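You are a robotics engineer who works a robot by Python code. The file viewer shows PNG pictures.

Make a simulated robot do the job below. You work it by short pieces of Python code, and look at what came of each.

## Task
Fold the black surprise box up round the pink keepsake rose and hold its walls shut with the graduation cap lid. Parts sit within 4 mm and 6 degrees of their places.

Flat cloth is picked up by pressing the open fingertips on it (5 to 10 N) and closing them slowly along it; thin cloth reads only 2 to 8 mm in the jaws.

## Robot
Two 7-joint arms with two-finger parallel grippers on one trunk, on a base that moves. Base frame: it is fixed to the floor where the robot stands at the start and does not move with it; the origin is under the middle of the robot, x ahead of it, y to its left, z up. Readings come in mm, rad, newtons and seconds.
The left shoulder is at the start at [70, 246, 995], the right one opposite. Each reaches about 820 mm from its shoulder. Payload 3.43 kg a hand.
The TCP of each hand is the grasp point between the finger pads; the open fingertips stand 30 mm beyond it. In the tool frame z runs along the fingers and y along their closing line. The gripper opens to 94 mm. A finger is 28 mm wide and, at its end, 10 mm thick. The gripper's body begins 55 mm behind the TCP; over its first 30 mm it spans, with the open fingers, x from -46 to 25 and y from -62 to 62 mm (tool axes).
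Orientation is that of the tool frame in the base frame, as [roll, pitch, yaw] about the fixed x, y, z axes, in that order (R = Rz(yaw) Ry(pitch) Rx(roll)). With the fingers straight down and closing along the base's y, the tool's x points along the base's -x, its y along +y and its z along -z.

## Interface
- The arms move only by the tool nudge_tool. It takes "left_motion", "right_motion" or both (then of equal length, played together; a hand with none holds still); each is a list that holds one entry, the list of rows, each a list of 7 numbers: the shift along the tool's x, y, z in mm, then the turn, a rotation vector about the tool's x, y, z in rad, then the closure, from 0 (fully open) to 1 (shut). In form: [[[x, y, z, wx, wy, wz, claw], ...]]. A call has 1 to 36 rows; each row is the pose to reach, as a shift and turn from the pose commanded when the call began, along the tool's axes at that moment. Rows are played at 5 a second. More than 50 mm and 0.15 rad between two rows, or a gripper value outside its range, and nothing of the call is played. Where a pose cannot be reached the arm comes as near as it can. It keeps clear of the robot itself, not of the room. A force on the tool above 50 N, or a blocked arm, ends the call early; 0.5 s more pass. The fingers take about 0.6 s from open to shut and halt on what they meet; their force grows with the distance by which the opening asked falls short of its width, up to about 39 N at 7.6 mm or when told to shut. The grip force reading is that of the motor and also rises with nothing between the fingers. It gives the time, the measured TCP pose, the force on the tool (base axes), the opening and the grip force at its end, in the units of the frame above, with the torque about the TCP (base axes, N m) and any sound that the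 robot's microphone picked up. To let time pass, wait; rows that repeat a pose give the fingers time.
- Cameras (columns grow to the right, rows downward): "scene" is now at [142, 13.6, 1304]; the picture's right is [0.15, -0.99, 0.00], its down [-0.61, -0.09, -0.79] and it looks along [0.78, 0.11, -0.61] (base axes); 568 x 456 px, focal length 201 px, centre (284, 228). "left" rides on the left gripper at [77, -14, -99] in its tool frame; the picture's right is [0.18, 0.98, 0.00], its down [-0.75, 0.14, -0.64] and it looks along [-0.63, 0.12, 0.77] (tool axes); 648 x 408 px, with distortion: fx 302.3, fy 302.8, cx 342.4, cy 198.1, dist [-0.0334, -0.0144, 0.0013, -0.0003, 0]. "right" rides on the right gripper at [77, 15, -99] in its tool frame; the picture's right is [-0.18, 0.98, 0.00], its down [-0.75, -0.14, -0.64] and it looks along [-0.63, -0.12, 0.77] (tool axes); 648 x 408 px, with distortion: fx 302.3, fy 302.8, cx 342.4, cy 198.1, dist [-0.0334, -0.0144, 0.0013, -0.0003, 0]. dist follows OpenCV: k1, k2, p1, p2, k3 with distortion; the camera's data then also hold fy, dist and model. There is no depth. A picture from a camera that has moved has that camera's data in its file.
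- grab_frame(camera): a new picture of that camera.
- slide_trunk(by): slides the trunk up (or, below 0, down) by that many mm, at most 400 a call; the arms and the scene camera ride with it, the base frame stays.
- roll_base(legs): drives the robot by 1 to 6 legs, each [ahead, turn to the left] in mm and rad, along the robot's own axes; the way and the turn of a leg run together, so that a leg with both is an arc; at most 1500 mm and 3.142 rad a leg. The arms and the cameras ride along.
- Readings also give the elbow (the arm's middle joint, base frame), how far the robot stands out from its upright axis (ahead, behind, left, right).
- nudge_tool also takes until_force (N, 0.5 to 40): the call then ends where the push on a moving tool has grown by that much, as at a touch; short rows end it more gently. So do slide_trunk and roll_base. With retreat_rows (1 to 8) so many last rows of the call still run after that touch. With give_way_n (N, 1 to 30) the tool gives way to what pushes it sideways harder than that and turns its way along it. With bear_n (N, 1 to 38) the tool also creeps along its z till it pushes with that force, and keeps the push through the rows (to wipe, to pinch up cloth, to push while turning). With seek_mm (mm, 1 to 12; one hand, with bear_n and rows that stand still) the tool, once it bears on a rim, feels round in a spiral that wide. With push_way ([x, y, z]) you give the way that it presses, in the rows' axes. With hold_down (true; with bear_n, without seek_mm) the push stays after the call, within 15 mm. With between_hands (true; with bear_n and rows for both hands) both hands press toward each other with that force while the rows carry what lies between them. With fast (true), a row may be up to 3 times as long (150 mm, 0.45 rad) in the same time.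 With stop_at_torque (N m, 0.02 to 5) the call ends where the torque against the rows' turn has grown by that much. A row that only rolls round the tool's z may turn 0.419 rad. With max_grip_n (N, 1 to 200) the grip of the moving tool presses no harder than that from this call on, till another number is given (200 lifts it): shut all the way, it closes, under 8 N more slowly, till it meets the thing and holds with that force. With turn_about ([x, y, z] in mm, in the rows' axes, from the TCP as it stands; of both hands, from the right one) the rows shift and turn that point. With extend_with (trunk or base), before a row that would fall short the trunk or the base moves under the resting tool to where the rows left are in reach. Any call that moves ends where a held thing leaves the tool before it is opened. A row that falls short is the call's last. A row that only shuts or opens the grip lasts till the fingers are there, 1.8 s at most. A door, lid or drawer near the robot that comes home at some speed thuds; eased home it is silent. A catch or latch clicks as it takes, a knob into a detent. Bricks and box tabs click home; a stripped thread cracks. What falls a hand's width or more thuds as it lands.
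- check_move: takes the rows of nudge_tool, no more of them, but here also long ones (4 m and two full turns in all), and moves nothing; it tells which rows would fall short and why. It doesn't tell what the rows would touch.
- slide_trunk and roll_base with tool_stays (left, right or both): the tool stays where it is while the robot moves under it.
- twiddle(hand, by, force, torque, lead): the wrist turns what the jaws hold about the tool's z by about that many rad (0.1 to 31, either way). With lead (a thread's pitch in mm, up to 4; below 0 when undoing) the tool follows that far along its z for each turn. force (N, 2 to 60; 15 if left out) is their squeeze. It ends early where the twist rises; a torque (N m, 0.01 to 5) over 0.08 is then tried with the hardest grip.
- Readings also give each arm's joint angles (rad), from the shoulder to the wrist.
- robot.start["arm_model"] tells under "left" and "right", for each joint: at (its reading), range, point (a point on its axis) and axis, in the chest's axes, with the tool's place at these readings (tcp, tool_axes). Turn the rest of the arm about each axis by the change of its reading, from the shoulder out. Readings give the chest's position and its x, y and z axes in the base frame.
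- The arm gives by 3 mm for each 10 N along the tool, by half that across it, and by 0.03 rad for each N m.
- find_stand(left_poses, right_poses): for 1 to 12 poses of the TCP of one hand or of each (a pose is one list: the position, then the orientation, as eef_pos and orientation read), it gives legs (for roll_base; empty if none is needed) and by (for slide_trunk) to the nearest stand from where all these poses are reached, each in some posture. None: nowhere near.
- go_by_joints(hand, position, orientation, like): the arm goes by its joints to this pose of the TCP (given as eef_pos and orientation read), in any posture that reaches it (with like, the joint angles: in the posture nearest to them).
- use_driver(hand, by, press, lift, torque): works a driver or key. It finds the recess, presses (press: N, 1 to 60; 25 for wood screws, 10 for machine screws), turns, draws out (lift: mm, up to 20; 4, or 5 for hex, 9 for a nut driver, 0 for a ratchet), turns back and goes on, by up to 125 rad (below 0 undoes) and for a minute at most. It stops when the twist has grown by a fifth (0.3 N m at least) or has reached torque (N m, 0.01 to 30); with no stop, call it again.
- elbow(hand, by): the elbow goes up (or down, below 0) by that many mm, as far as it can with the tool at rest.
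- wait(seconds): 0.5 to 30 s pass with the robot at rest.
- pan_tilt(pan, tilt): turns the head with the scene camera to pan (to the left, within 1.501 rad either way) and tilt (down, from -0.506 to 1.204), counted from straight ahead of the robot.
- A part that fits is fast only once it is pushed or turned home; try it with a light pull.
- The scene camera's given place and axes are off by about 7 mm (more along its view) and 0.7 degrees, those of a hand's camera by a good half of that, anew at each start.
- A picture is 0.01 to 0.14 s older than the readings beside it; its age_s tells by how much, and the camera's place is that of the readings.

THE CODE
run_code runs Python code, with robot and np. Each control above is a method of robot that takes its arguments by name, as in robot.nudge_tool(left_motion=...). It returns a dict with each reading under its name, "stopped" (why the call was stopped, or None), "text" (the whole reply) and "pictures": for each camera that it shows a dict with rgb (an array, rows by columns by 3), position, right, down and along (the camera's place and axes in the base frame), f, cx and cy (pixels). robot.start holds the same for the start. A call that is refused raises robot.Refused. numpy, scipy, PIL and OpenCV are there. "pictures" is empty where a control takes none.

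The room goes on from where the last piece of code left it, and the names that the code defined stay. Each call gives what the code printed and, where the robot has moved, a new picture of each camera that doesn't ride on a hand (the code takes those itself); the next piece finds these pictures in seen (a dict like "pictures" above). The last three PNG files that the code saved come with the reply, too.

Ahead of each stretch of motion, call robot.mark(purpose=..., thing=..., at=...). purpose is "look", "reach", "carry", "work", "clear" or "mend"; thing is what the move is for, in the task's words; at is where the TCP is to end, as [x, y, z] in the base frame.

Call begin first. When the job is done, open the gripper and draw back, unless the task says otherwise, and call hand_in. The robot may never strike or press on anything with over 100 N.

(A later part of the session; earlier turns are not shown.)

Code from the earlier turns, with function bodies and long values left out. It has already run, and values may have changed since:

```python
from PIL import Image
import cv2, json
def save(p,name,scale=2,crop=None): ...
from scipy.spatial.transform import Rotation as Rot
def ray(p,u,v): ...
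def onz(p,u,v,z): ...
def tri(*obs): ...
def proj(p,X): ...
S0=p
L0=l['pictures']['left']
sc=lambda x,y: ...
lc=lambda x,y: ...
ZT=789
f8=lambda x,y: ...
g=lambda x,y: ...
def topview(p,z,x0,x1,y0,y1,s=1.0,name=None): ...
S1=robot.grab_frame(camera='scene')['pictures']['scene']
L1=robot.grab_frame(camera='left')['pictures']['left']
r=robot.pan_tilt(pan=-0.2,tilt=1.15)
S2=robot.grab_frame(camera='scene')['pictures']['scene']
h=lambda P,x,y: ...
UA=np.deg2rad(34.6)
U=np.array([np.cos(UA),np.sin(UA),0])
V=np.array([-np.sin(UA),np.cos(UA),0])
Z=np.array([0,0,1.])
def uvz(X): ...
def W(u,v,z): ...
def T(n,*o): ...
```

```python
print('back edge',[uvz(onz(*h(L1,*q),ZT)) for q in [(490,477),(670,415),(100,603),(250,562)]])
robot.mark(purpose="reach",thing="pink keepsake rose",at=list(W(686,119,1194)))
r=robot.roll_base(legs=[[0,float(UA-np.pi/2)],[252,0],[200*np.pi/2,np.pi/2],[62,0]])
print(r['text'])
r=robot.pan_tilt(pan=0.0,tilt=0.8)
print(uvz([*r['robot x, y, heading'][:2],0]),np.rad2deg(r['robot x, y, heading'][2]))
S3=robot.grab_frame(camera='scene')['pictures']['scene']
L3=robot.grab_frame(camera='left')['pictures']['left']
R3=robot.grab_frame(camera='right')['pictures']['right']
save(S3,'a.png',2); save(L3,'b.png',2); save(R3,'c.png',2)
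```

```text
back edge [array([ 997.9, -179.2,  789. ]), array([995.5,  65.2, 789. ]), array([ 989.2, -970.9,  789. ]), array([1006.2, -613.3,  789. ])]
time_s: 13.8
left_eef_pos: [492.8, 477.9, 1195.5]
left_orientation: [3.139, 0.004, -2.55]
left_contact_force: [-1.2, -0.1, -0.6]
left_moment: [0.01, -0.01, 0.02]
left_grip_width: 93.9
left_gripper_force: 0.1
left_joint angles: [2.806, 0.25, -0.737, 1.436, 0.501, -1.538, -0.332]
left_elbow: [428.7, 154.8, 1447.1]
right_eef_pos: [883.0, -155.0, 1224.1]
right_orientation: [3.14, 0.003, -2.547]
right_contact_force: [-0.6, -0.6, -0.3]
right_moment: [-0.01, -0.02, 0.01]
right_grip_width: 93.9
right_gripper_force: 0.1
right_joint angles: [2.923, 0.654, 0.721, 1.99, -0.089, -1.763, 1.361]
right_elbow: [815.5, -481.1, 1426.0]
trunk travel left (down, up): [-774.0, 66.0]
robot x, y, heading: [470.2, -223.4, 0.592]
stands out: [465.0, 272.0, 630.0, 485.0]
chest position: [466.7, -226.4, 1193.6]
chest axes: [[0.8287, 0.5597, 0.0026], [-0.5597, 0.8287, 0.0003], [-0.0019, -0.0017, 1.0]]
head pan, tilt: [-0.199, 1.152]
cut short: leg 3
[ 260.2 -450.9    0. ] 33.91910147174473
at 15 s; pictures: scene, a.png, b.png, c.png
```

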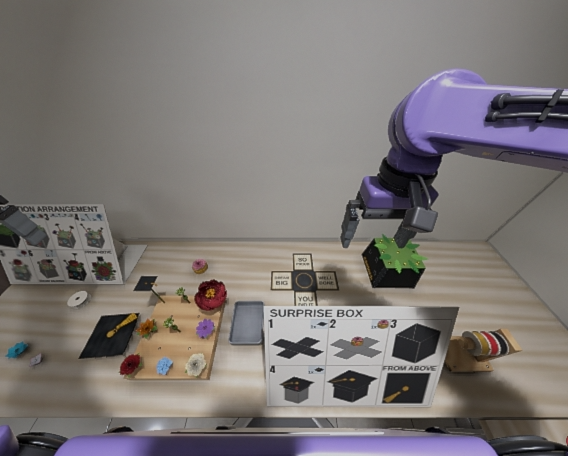

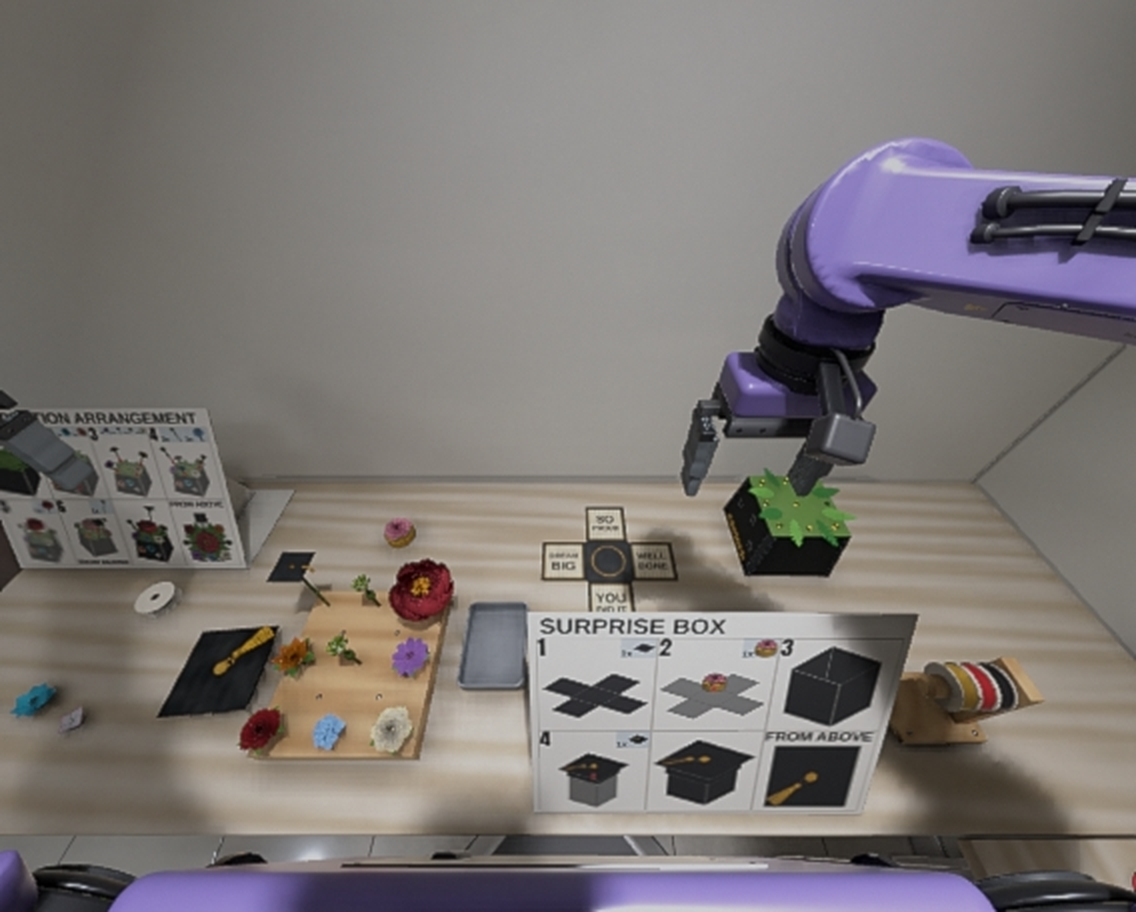

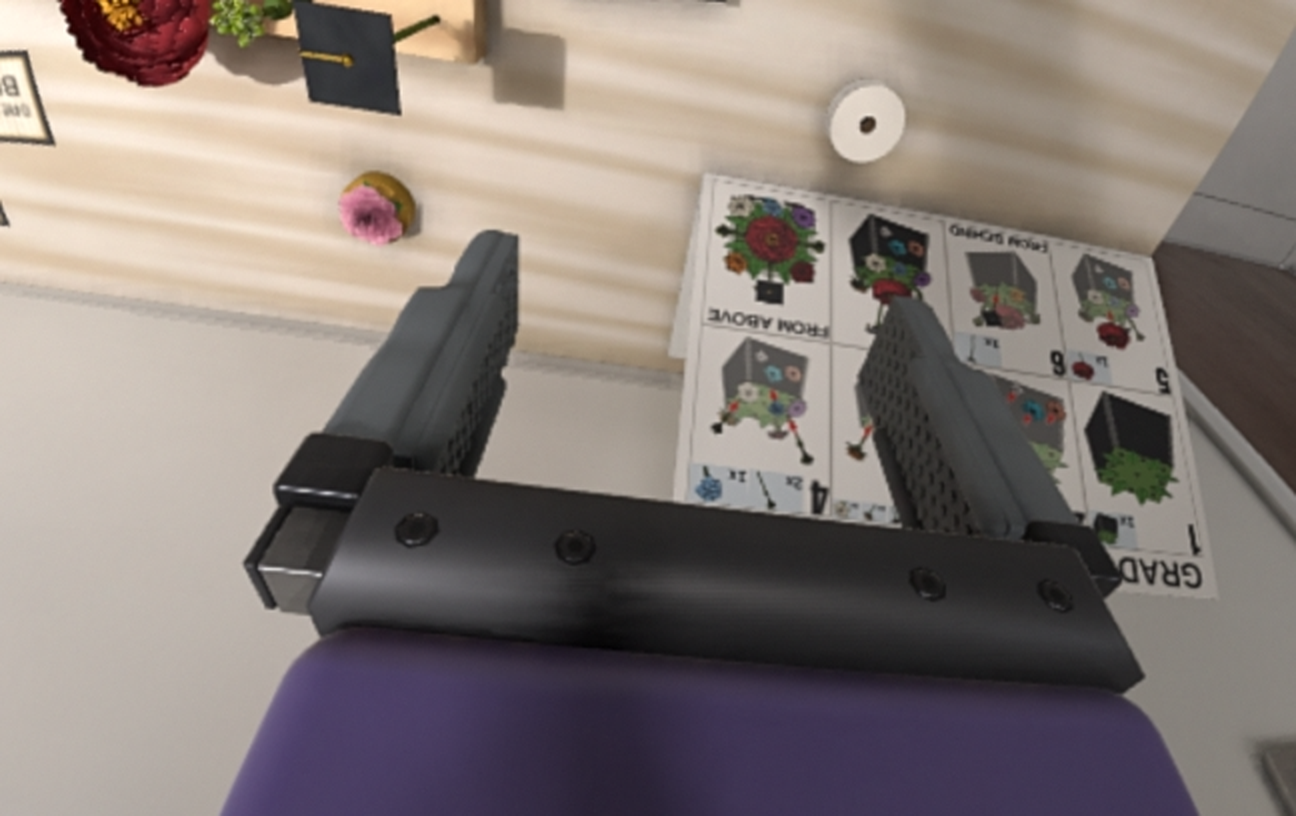

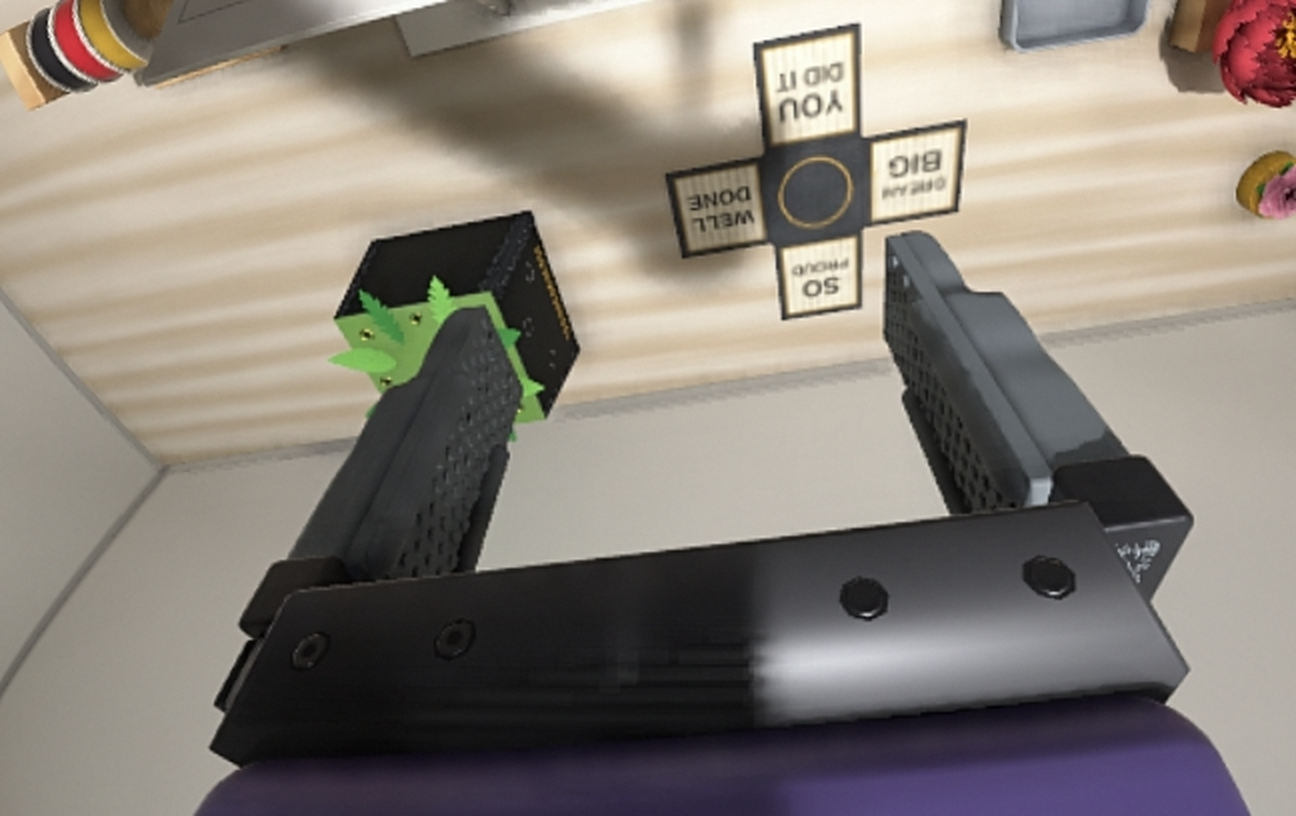

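```python
save(R3,'a.png',7,(325,0,495,170)); save(L3,'b.png',12,(155,70,225,135)); save(S3,'c.png',6,(260,295,470,415))
print({k:v for k,v in S3.items() if k!='rgb'})
T('rose top',h(L3,370,214),h(R3,1286,195),h(S3,399,528))
T('L2',h(R3,967,120),h(L3,27,50),h(S3,541,580))
T('L1',h(R3,960,210),h(L3,55,145),h(S3,543,543))
T('F1',h(R3,862,308),h(L3,9,226),h(S3,586,508))
T('board TL',h(S3,527,613),h(S1,628,451),h(S2,490,204))
T('board TR',h(S3,918,614),h(S1,798,406))
print('board bottom',[uvz(onz(*h(S3,*q),ZT)) for q in [(534,813),(864,813)]])
print('board foot',[uvz(onz(*h(R3,*q),ZT)) for q in [(410,57),(650,2)]])
print('edge',[uvz(onz(*h(S3,*q),ZT)) for q in [(100,835),(568,835),(1000,835)]])
print('greenbox',[uvz(onz(*h(R3,*q),ZT)) for q in [(531,212),(580,350),(373,240)]])
T('greenbox top',h(R3,490,293),h(S3,768,520))
print('tray',[uvz(onz(*h(R3,*q),ZT+20)) for q in [(1005,48),(1145,30)]])
```

```text
{'position': array([ 581.2, -148.7, 1490.4]), 'right': array([ 0.5605, -0.8281,  0.    ]), 'down': array([-0.5945, -0.4024, -0.6962]), 'along': array([ 0.5765,  0.3903, -0.7179]), 'f': 200.9, 'cx': 284.0, 'cy': 228.0, 'age_s': 0.025}
rose top [767.5 382.2 819.2] [3.1, 2.2, 1.4] uvz [ 848.8 -121.2  819.2]
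L2 [850.1  93.4 787.8] [1.9, 1.1, 1.9] uvz [ 752.8 -405.8  787.8]
L1 [916.7 139.  788.2] [1.1, 1.4, 1.4] uvz [ 833.5 -406.1  788.2]
F1 [1042.2  115.6  785.2] [1.9, 0.5, 2.2] uvz [ 923.5 -496.7  785.2]
board TL [ 702.4  -12.4 1079.4] [3.8, 6.9, 3.3] uvz [ 571.1 -409.1 1079.4]
board TR [ 935.3 -356.7 1068.2] [0.2, 0.2] uvz [ 567.3 -824.7 1068.2]
board bottom [array([ 425.5, -407.6,  789. ]), array([ 421.7, -838.9,  789. ])]
board foot [array([ 616.6, -847. ,  789. ]), array([ 618.7, -651.6,  789. ])]
edge [array([409.4, 142.8, 789. ]), array([ 404.2, -451.9,  789. ]), array([  399.3, -1000.8,   789. ])]
greenbox [array([ 759.5, -796.7,  789. ]), array([ 917.9, -799. ,  789. ]), array([ 755.2, -955. ,  789. ])]
greenbox top [1032.4 -208.9 1000.6] [10.2, 10.2] uvz [ 731.2 -758.2 1000.6]
tray [array([ 694.4, -391. ,  809. ]), array([ 697.4, -283. ,  809. ])]
at 15 s; pictures: a.png, b.png, c.png
```

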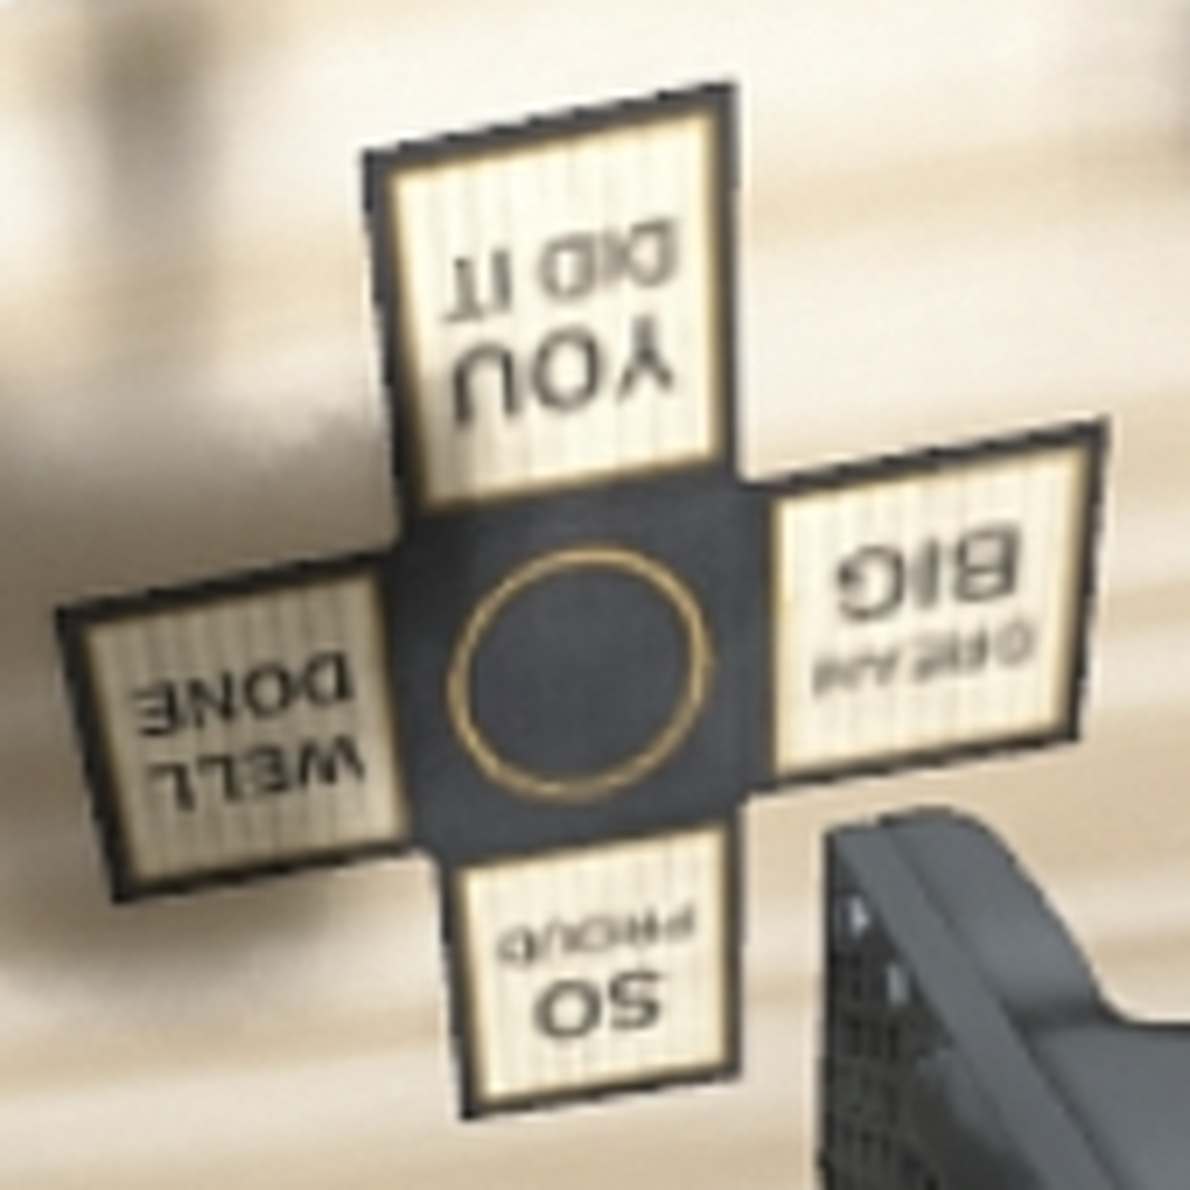

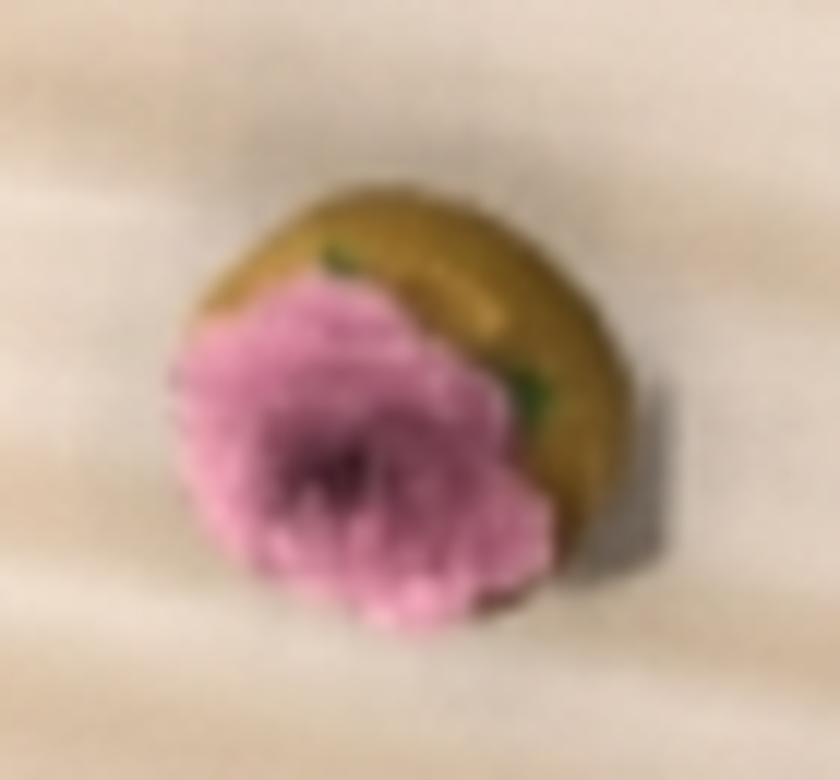

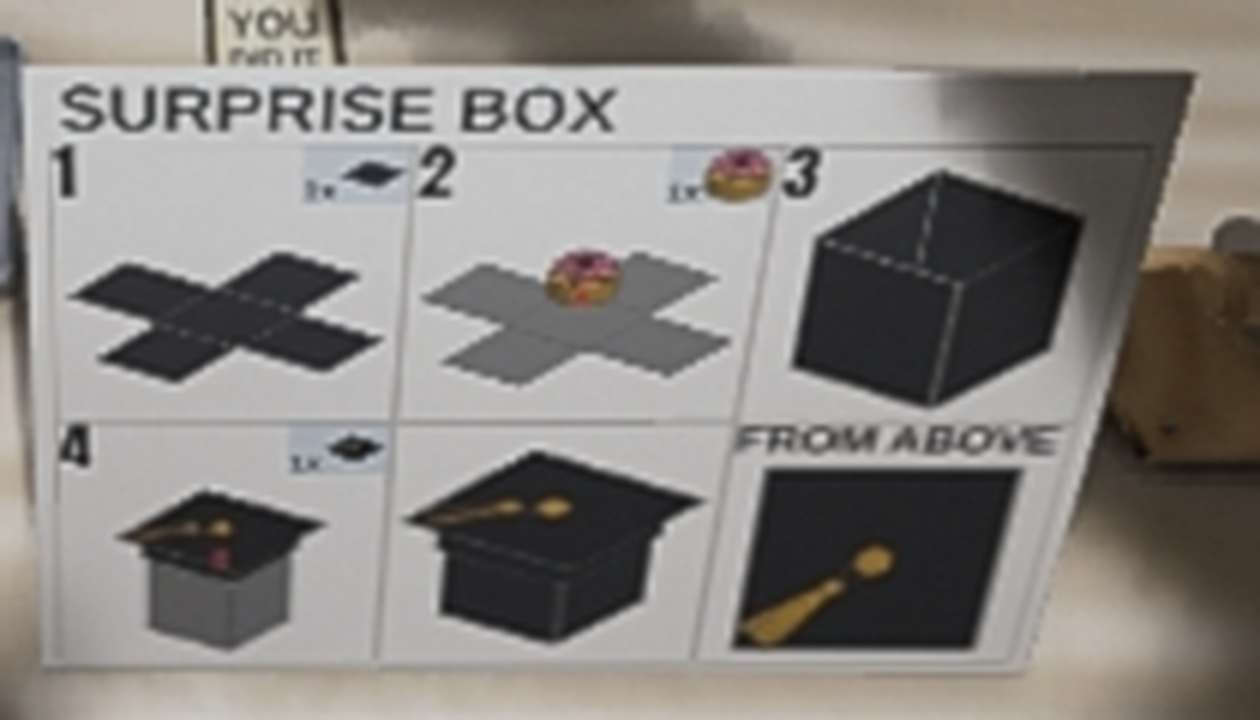

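```python
k7=lambda x,y:(R3,325+x/7-.5,y/7-.5)
for n,q in dict(N_r=(361,151),N_l=(738,80),L_n=(1111,416),L_f=(1079,738),F_l=(741,1078),F_r=(462,1121),R_f=(114,904),R_n=(54,607),ctr=(579,673),rg1=(452,690),rg2=(706,658),rg3=(595,551),rg4=(567,796)).items(): print(n,uvz(onz(*k7(*q),788)))
state=dict(r=r)
def pose(hand,r=None):
    r=r or state['r']
    return np.array(r[hand+'_eef_pos'],float), Rot.from_euler('xyz',r[hand+'_orientation']).as_matrix()
# finger outline in tool frame
def toolray(P,hand,r,u,v):
    p0,R=pose(hand,r); o,d=ray(P,u,v); return R.T@(o-p0),R.T@d
for q in [(486,306),(497,330),(521,385),(518,420),(505,450),(470,335),(440,400),(398,575)]:
    o,d=toolray(R3,'right',r,q[0]/2-.25,q[1]/2-.25); print(q,(o+d*(-47-o[1])/d[1]).round(1))
for q in [(886,237),(884,290),(884,335),(905,395),(915,290),(960,385),(1030,505)]:
    o,d=toolray(R3,'right',r,q[0]/2-.25,q[1]/2-.25); print(q,(o+d*(47-o[1])/d[1]).round(1))
save(R3,'a.png',6,(140,140,280,300)); save(R3,'b.png',6,(430,105,570,265)); save(S3,'c.png',10,(330,170,450,260))
```

```text
N_r [ 661.1 -579.2  788. ]
N_l [ 662.1 -495.6  788. ]
L_n [ 750.2 -407.9  788. ]
L_f [ 832.9 -409.1  788. ]
F_l [ 922.7 -499.   788. ]
F_r [ 922.  -581.4  788. ]
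R_f [ 832.5 -669.5  788. ]
R_n [ 748.7 -668.3  788. ]
ctr [ 791.  -538.9  788. ]
rg1 [ 789.4 -571.6  788. ]
rg2 [ 793.1 -506.4  788. ]
rg3 [ 760.4 -533.   788. ]
rg4 [ 824.4 -544.1  788. ]
(486, 306) [ 14.4 -47.   23.4]
(497, 330) [  7.5 -47.   23.4]
(521, 385) [ -9.4 -47.   22.8]
(518, 420) [-12.9 -47.   13.2]
(505, 450) [-11.5 -47.    1.2]
(470, 335) [ 15.  -47.   10.5]
(440, 400) [ 14.7 -47.  -11. ]
(398, 575) [  6.6 -47.  -44.3]
(886, 237) [11.2 47.  30.6]
(884, 290) [-3.3 47.  31.3]
(884, 335) [-16.   47.   30.1]
(905, 395) [-19.5  47.   10.2]
(915, 290) [10.5 47.   7.8]
(960, 385) [  7.6  47.  -19.1]
(1030, 505) [  8.8  47.  -46.3]
at 15 s; pictures: a.png, b.png, c.png
```

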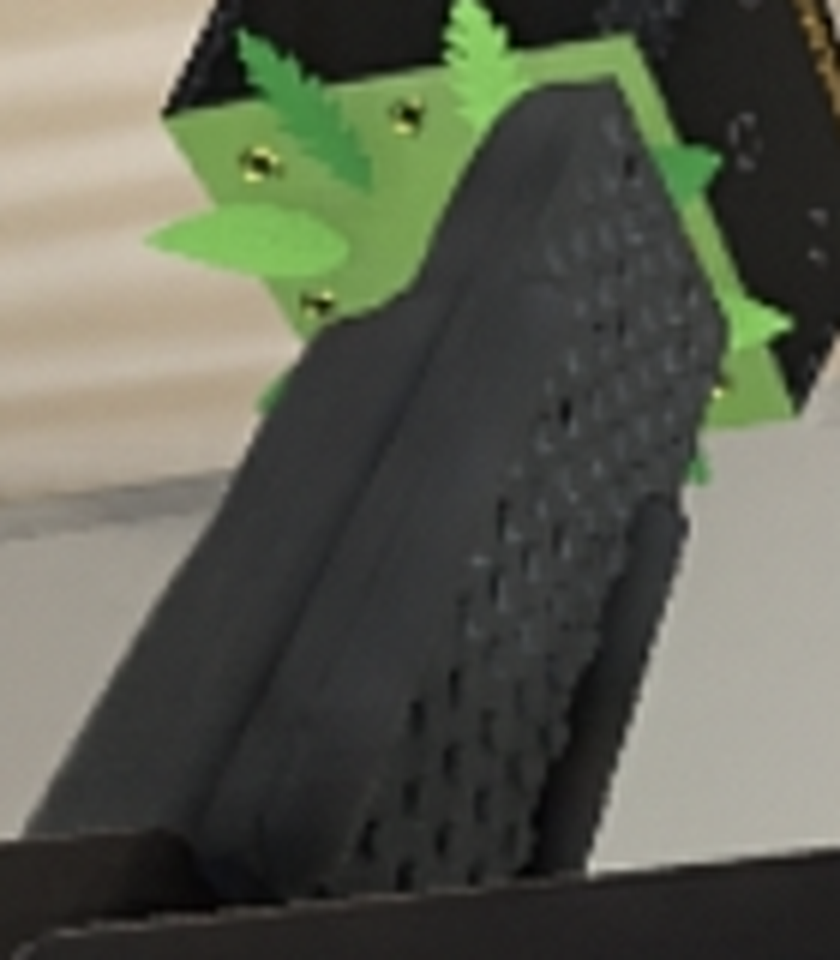

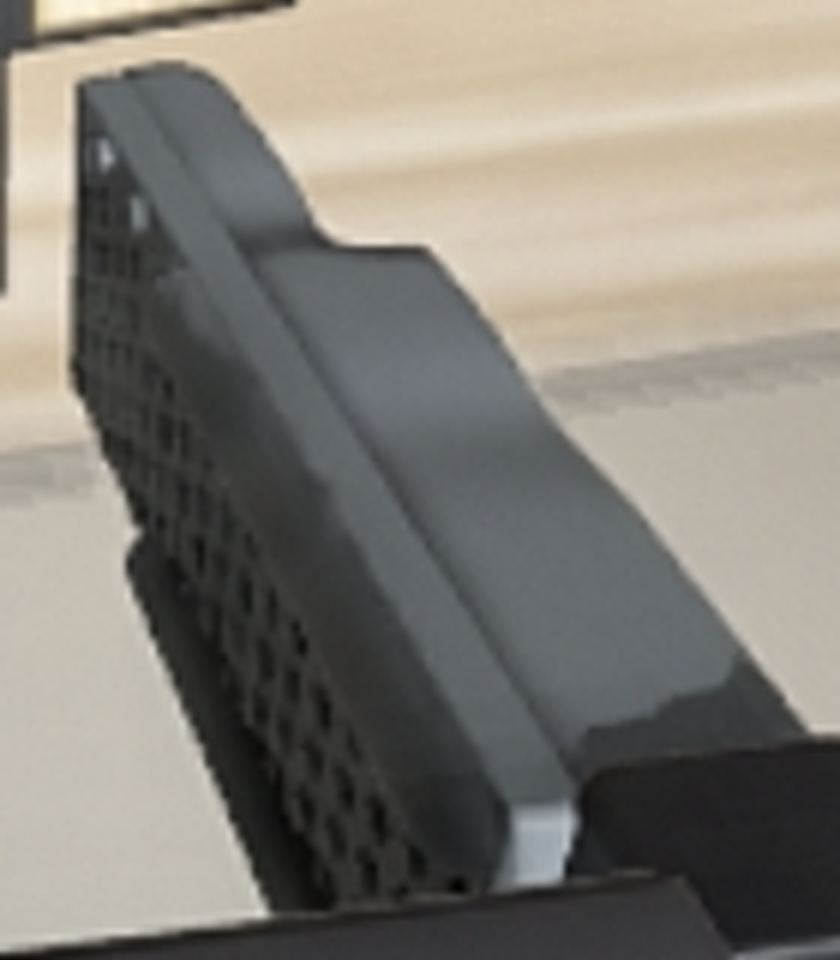

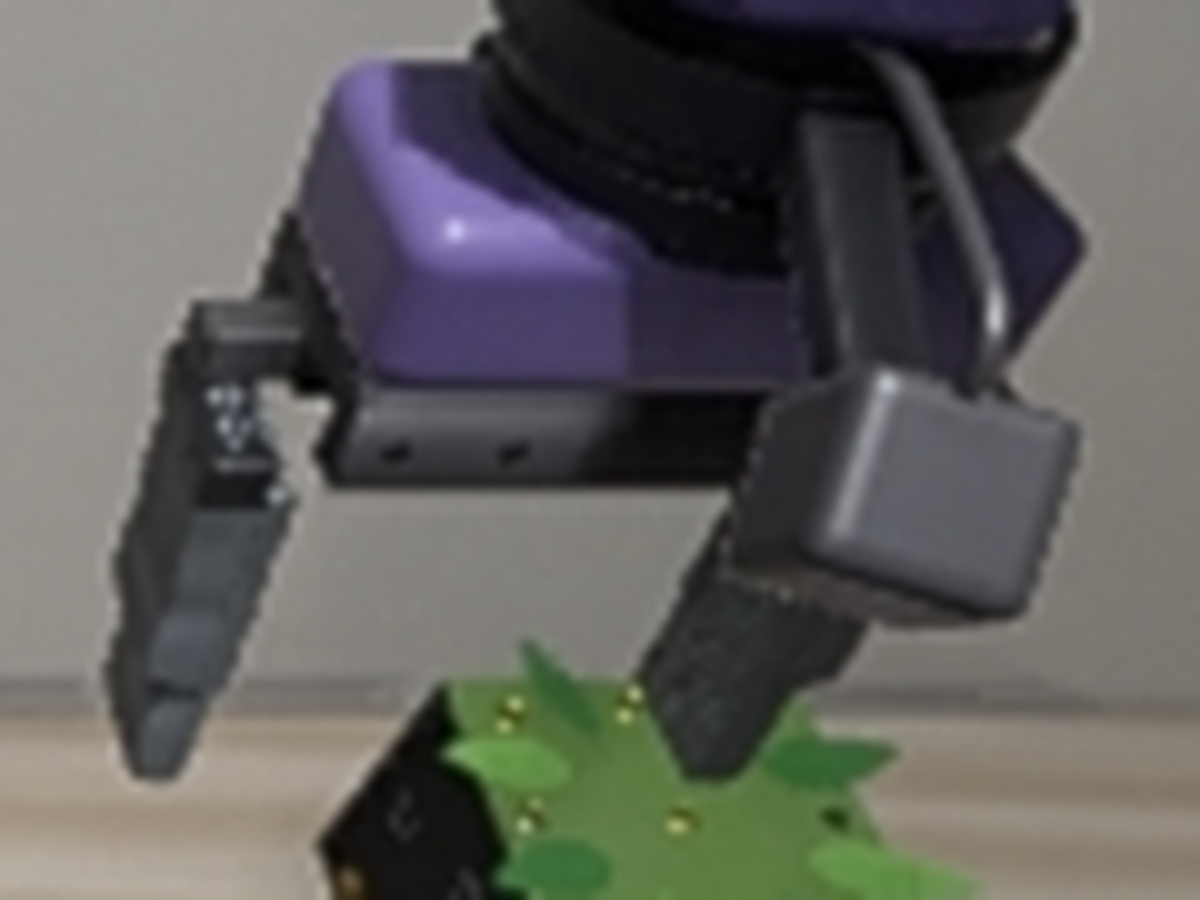

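```python
from scipy.spatial.transform import Slerp
def Rdown(xdir_deg):
    # fingers down, tool x along table direction xdir (deg from U, ccw)
    a=np.deg2rad(xdir_deg); x=np.cos(a)*U+np.sin(a)*V; z=-Z
    return np.stack([x,np.cross(z,x),z],1)
def rotW(axis,deg): return Rot.from_rotvec(np.array(axis)/np.linalg.norm(axis)*np.deg2rad(deg)).as_matrix()
def claw(w): return float(np.clip(1-w/94.,0,1))
cmd={}
for hd in ('left','right'):
    p0,R0_=pose(hd); cmd[hd]=[p0,R0_,0.0]
def rows_from(hand,poses):
    p0,R0,_=cmd[hand]
    return [[*map(float,R0.T@(p-p0)),*map(float,Rot.from_matrix(R0.T@R).as_rotvec()),float(c)] for p,R,c in poses]
def bez(pts,t):
    pts=[np.array(q,float) for q in pts]
    while len(pts)>1: pts=[(1-t)*a+t*b for a,b in zip(pts,pts[1:])]
    return pts[0]
def path(hand,via,R1=None,c1=None,n=None,start=None,vmax=38,wmax=0.12,rspan=(0,1),cspan=(0,1)):
    p0,R0,c0=start or cmd[hand]
    R1=R0 if R1 is None else R1; c1=c0 if c1 is None else c1
    pts=[p0]+list(via); sl=Slerp([0,1],Rot.from_matrix([R0,R1]))
    tt=np.linspace(0,1,200); P=np.array([bez(pts,t) for t in tt]); s=np.r_[0,np.cumsum(np.linalg.norm(np.diff(P,axis=0),axis=1))]
    ang=np.linalg.norm(Rot.from_matrix(R0.T@R1).as_rotvec())
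    if n is None: n=int(max(2,np.ceil(1.3*s[-1]/vmax),np.ceil(1.3*ang/wmax/(rspan[1]-rspan[0]))))
    out=[]
    for i in range(1,n+1):
        x=i/n; e=0.4*x+0.6*x*x*(3-2*x)
        t=np.interp(e*s[-1],s,tt) if s[-1]>1e-6 else e
        f=lambda sp: float(np.clip((e-sp[0])/(sp[1]-sp[0]),0,1))
        out.append((bez(pts,t),sl(f(rspan)).as_matrix(),c0+(c1-c0)*f(cspan)))
    return out
def show(r,hands):
    for hd in hands:
        p,R=pose(hd,r); F=np.array(r[hd+'_contact_force'])
        print(hd,'uvz',uvz(p),'err',uvz(p-cmd[hd][0]),'rot err',np.rad2deg(Rot.from_matrix(R@cmd[hd][1].T).as_rotvec()).round(2),'F',uvz(F),'w',r[hd+'_grip_width'],'gf',r[hd+'_gripper_force'],'elb',uvz(r[hd+'_elbow']),'q',r[hd+'_joint angles'])
    extra=[l for l in r['text'].split('\n') if not any(l.startswith(k) for k in ('time_s','left_','right_','trunk travel','robot x','stands out','chest','head pan'))]
    print('stopped',r['stopped'],extra,'chest z',r['chest position'][2],'t',r['time_s'])
def check(left=None,right=None):
    a={}
    if left: a['left_motion']=[rows_from('left',left)]
    if right: a['right_motion']=[rows_from('right',right)]
    return robot.check_move(**a)['text']
def go(left=None,right=None,**kw):
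    a={}
    if left and right:
        n=max(len(left),len(right)); left=left+[left[-1]]*(n-len(left)); right=right+[right[-1]]*(n-len(right))
    if left: a['left_motion']=[rows_from('left',left)]
    if right: a['right_motion']=[rows_from('right',right)]
    r=robot.nudge_tool(**a,**kw); state['r']=r
    hands=[]
    for hd,ps in (('left',left),('right',right)):
        if ps:
            hands.append(hd)
            if r['stopped']: p,R=pose(hd,r); cmd[hd]=[p,R,ps[-1][2]]
            else: cmd[hd]=list(ps[-1])
    show(r,hands); return r
shots={}
def snap(cam,name):
    P=robot.grab_frame(camera=cam)['pictures'][cam]; P['cam']=cam
    if cam!='scene': P['tool']=pose(cam)
    shots[name]=P; return P
for n_,P_,c_ in (('L3',L3,'left'),('R3',R3,'right')):
    P_['cam']=c_; P_['tool']=pose(c_); shots[n_]=P_
tgt=W(849,-121,915)
pl=path('left',[W(790,-40,1190),W(849,-121,1080),tgt],Rdown(90),claw(80),rspan=(0,0.8))
print(len(pl),check(left=pl))
robot.mark(purpose="reach",thing="pink keepsake rose",at=list(tgt))
r=go(left=pl)
L4=snap('left','L4'); save(L4,'a.png',2)
```

```text
22 every row is in reach
left uvz [ 851.3 -121.   915.3] err [2.3 0.  0.3] rot err [-0.1   0.25  0.25] F [ 0.2  0.5 -0.2] w 79.9 gf 0.0 elb [ 589.2 -143.3 1313.9] q [2.112, 0.215, -0.007, 1.293, 0.106, -0.951, -1.393]
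stopped None ["left joints allow a turn about the tool's z of: [2.094, -4.887]"] chest z 1194.0 t 19.8
at 20 s; pictures: scene, a.png
```

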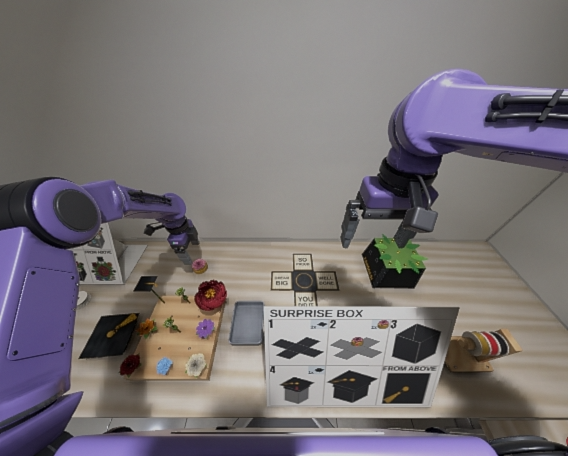

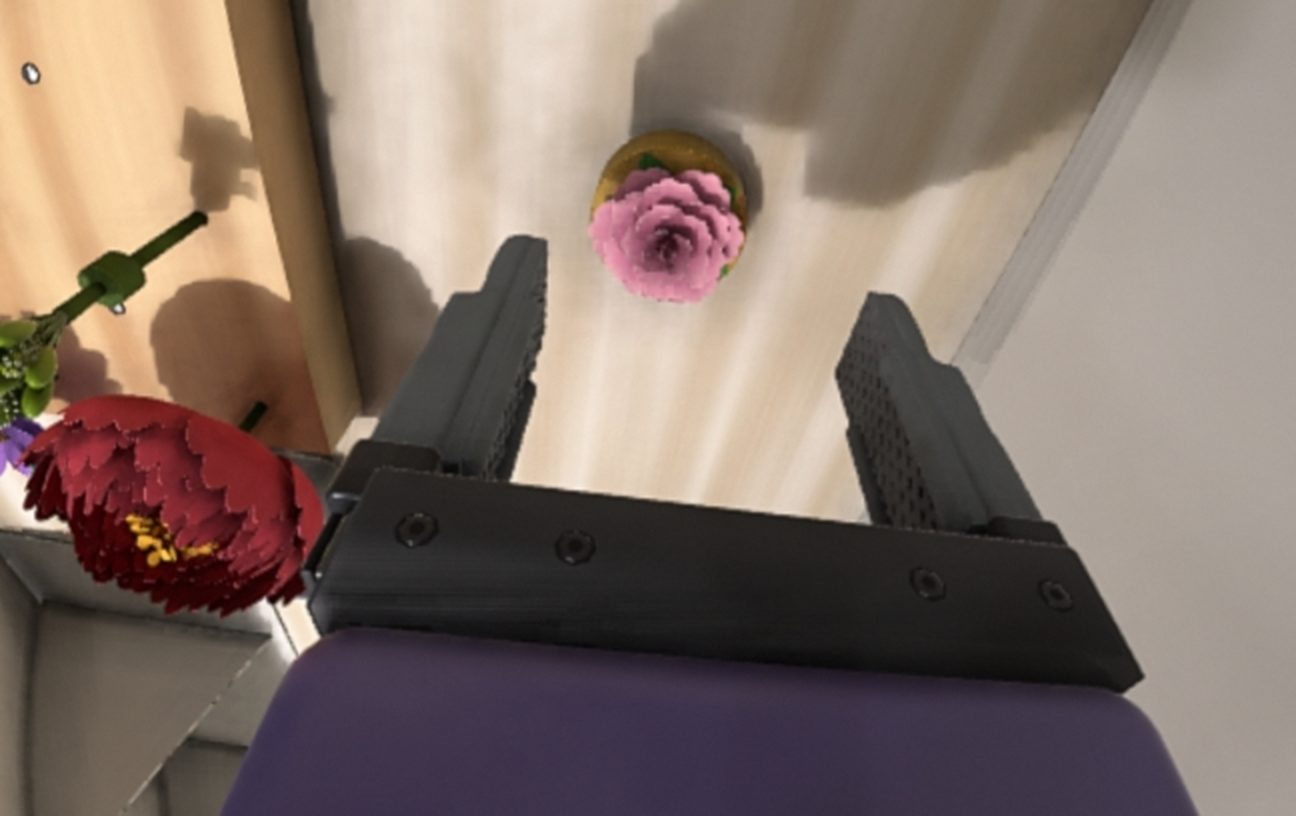

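```python
from PIL import ImageDraw
from scipy.optimize import least_squares
def overlay(P,curves,name,scale,crop,gain=1.0,gamma=1.0):
    a=P['rgb'][crop[1]:crop[3],crop[0]:crop[2]].astype(float)
    a=np.clip(255*(a/255)**gamma*gain,0,255).astype(np.uint8)
    im=Image.fromarray(a).resize((int(a.shape[1]*scale),int(a.shape[0]*scale)),Image.BICUBIC); d=ImageDraw.Draw(im)
    for i,c in enumerate(curves):
        uv=(proj(P,c)-np.array(crop[:2])+.5)*scale
        col=['red','cyan','lime','yellow','magenta'][i%5]
        if len(uv)>1: d.line([tuple(q) for q in uv],fill=col,width=1)
        else: x,y=uv[0]; d.ellipse([x-3,y-3,x+3,y+3],outline=col)
    im.save(name)
def circ(c,rad,n=48): return np.array([c+rad*(np.cos(a)*U+np.sin(a)*V) for a in np.linspace(0,2*np.pi,n)])
T('rose ctr',h(L4,669,244),(L3,155+342/12-.5,70+470/12-.5))
T('leaf',h(L4,646,158),(L3,155+528/12-.5,70+395/12-.5))
c=W(849,-122,788)
cur=[circ(c,27),circ(c+14*Z,27),circ(c+35*Z,23)]
overlay(L4,cur,'a.png',9,(280,50,390,165)); overlay(L3,cur,'b.png',12,(155,70,225,135)); overlay(R3,cur,'c.png',16,(605,65,648,120))
```

```text
rose ctr [766.6 376.5 830.5] [5.9, 5.9] uvz [ 844.8 -125.4  830.5]
leaf [745.7 388.4 818.6] [5.9, 5.9] uvz [ 834.4 -103.7  818.6]
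at 20 s; pictures: a.png, b.png, c.png
```

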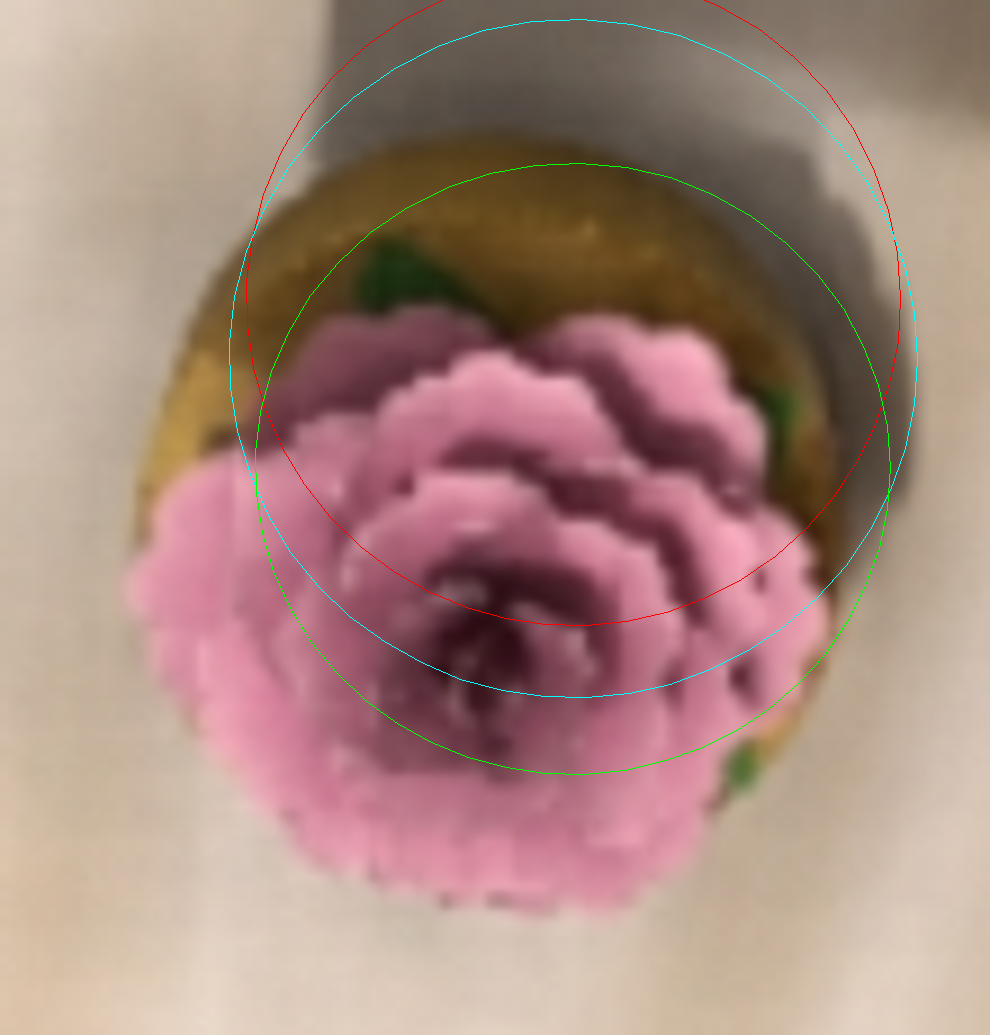

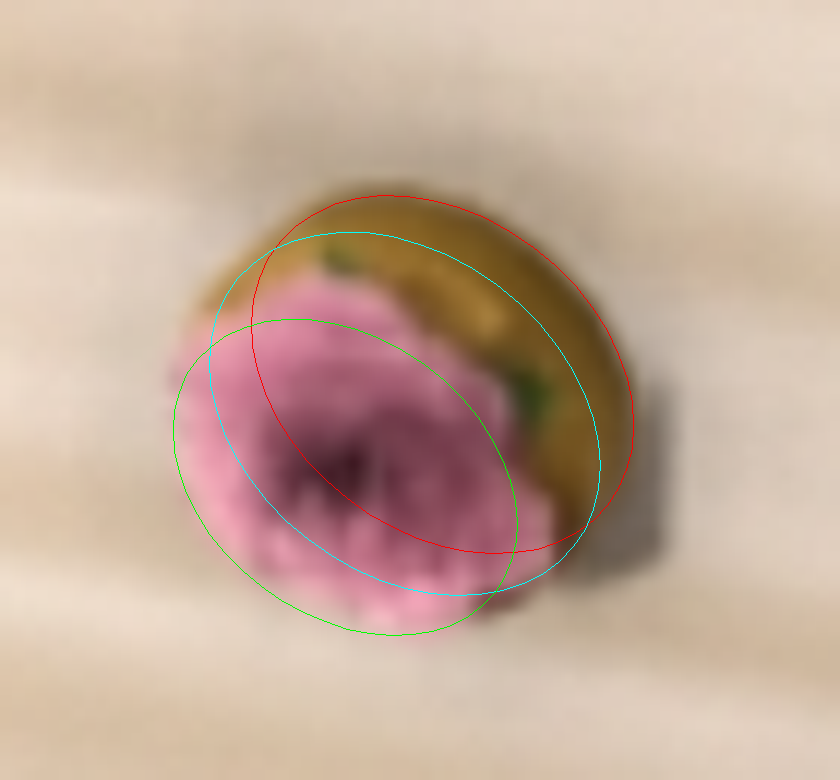

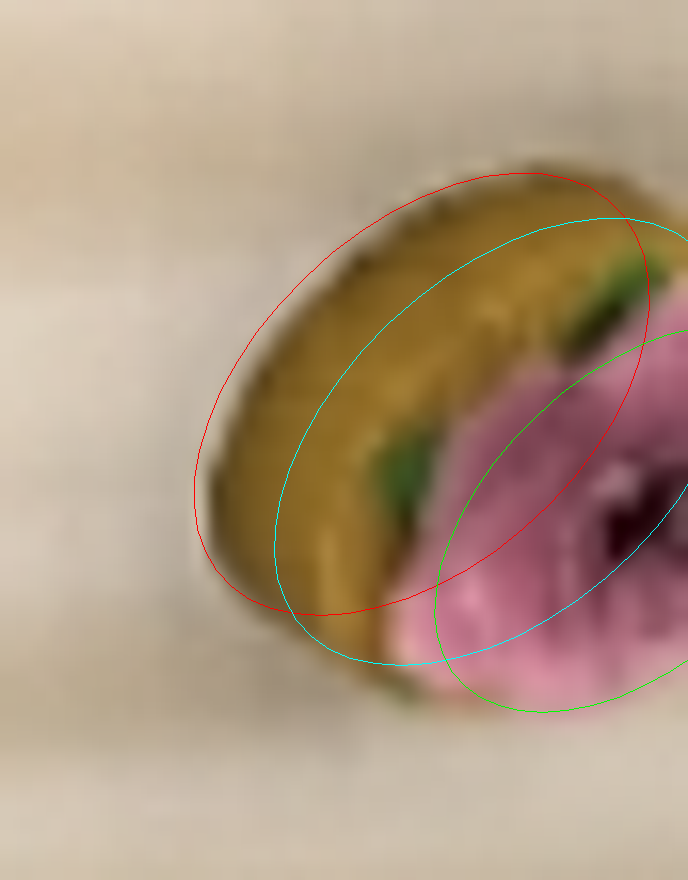

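```python
def tiles(items,name,half=10,scale=12,cols=6,gamma=0.8):
    n=len(items); rows=(n+cols-1)//cols; sz=2*half*scale
    im=Image.new('RGB',(cols*(sz+4),rows*(sz+4)),'white'); d=ImageDraw.Draw(im)
    for i,(lab,P,x,y) in enumerate(items):
        M=np.array([[1/scale,0,x-half+.5/scale],[0,1/scale,y-half+.5/scale]])
        t=cv2.warpAffine(P['rgb'],M,(sz,sz),flags=cv2.INTER_CUBIC|cv2.WARP_INVERSE_MAP)
        t=(255*(t/255.)**gamma).astype(np.uint8)
        ox,oy=(i%cols)*(sz+4),(i//cols)*(sz+4); im.paste(Image.fromarray(t),(ox,oy))
        cx,cy=ox+sz/2,oy+sz/2
        for dx,dy in((1,0),(-1,0),(0,1),(0,-1)): d.line([cx+dx*4,cy+dy*4,cx+dx*14,cy+dy*14],fill='red')
        d.text((ox+3,oy+3),lab,fill='red')
    im.save(name)
print(np.array_equal(L0['rgb'].shape,(408,648,3)))
fing=[('L94 -near',L3,259,117),('L94 -far',L3,259,167),('L94 +near',L3,445,148),('L94 +far',L1,429,186),('L80 -near',L4,273.5,119),('L80 -far',L4,273,166),('L80 +near',L4,434,146),('L80 +far',L4,417.5,185),
('R94 -near',R3,242.5,153),('R94 -far',R3,260.5,193),('R94 +near',R3,443,118),('R94 +far',R3,441.5,168),
('Ls1',L3,208,264.5),('Ls2',L3,287,273),('Ls3',L3,463.5,291.5),('Ls4',L3,527.5,297.5),('Rs1',R3,154.5,325),('Rs2',R3,227,319),('Rs3',R3,431.5,298.5),('Rs4',R3,524,288.5)]
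tiles(fing[:12],'a.png',10,12,4,0.7); tiles(fing[12:],'b.png',14,10,4,0.45)
for P,hd,w in((L3,'left',94),(L4,'left',80),(R3,'right',94)):
    p0,R=P['tool']; print(proj(P,[p0+R@np.array([x,y*w/2,30]) for y in(-1,1) for x in(14,-14)]).round(1).tolist())
```

```text
True
[[243.4, 108.8], [244.3, 160.9], [442.1, 143.5], [421.9, 188.4]]
[[266.1, 112.9], [264.5, 164.3], [434.8, 142.1], [415.4, 187.3]]
[[246.5, 146.3], [266.0, 190.5], [443.3, 113.3], [441.9, 164.2]]
at 20 s; pictures: a.png, b.png
```

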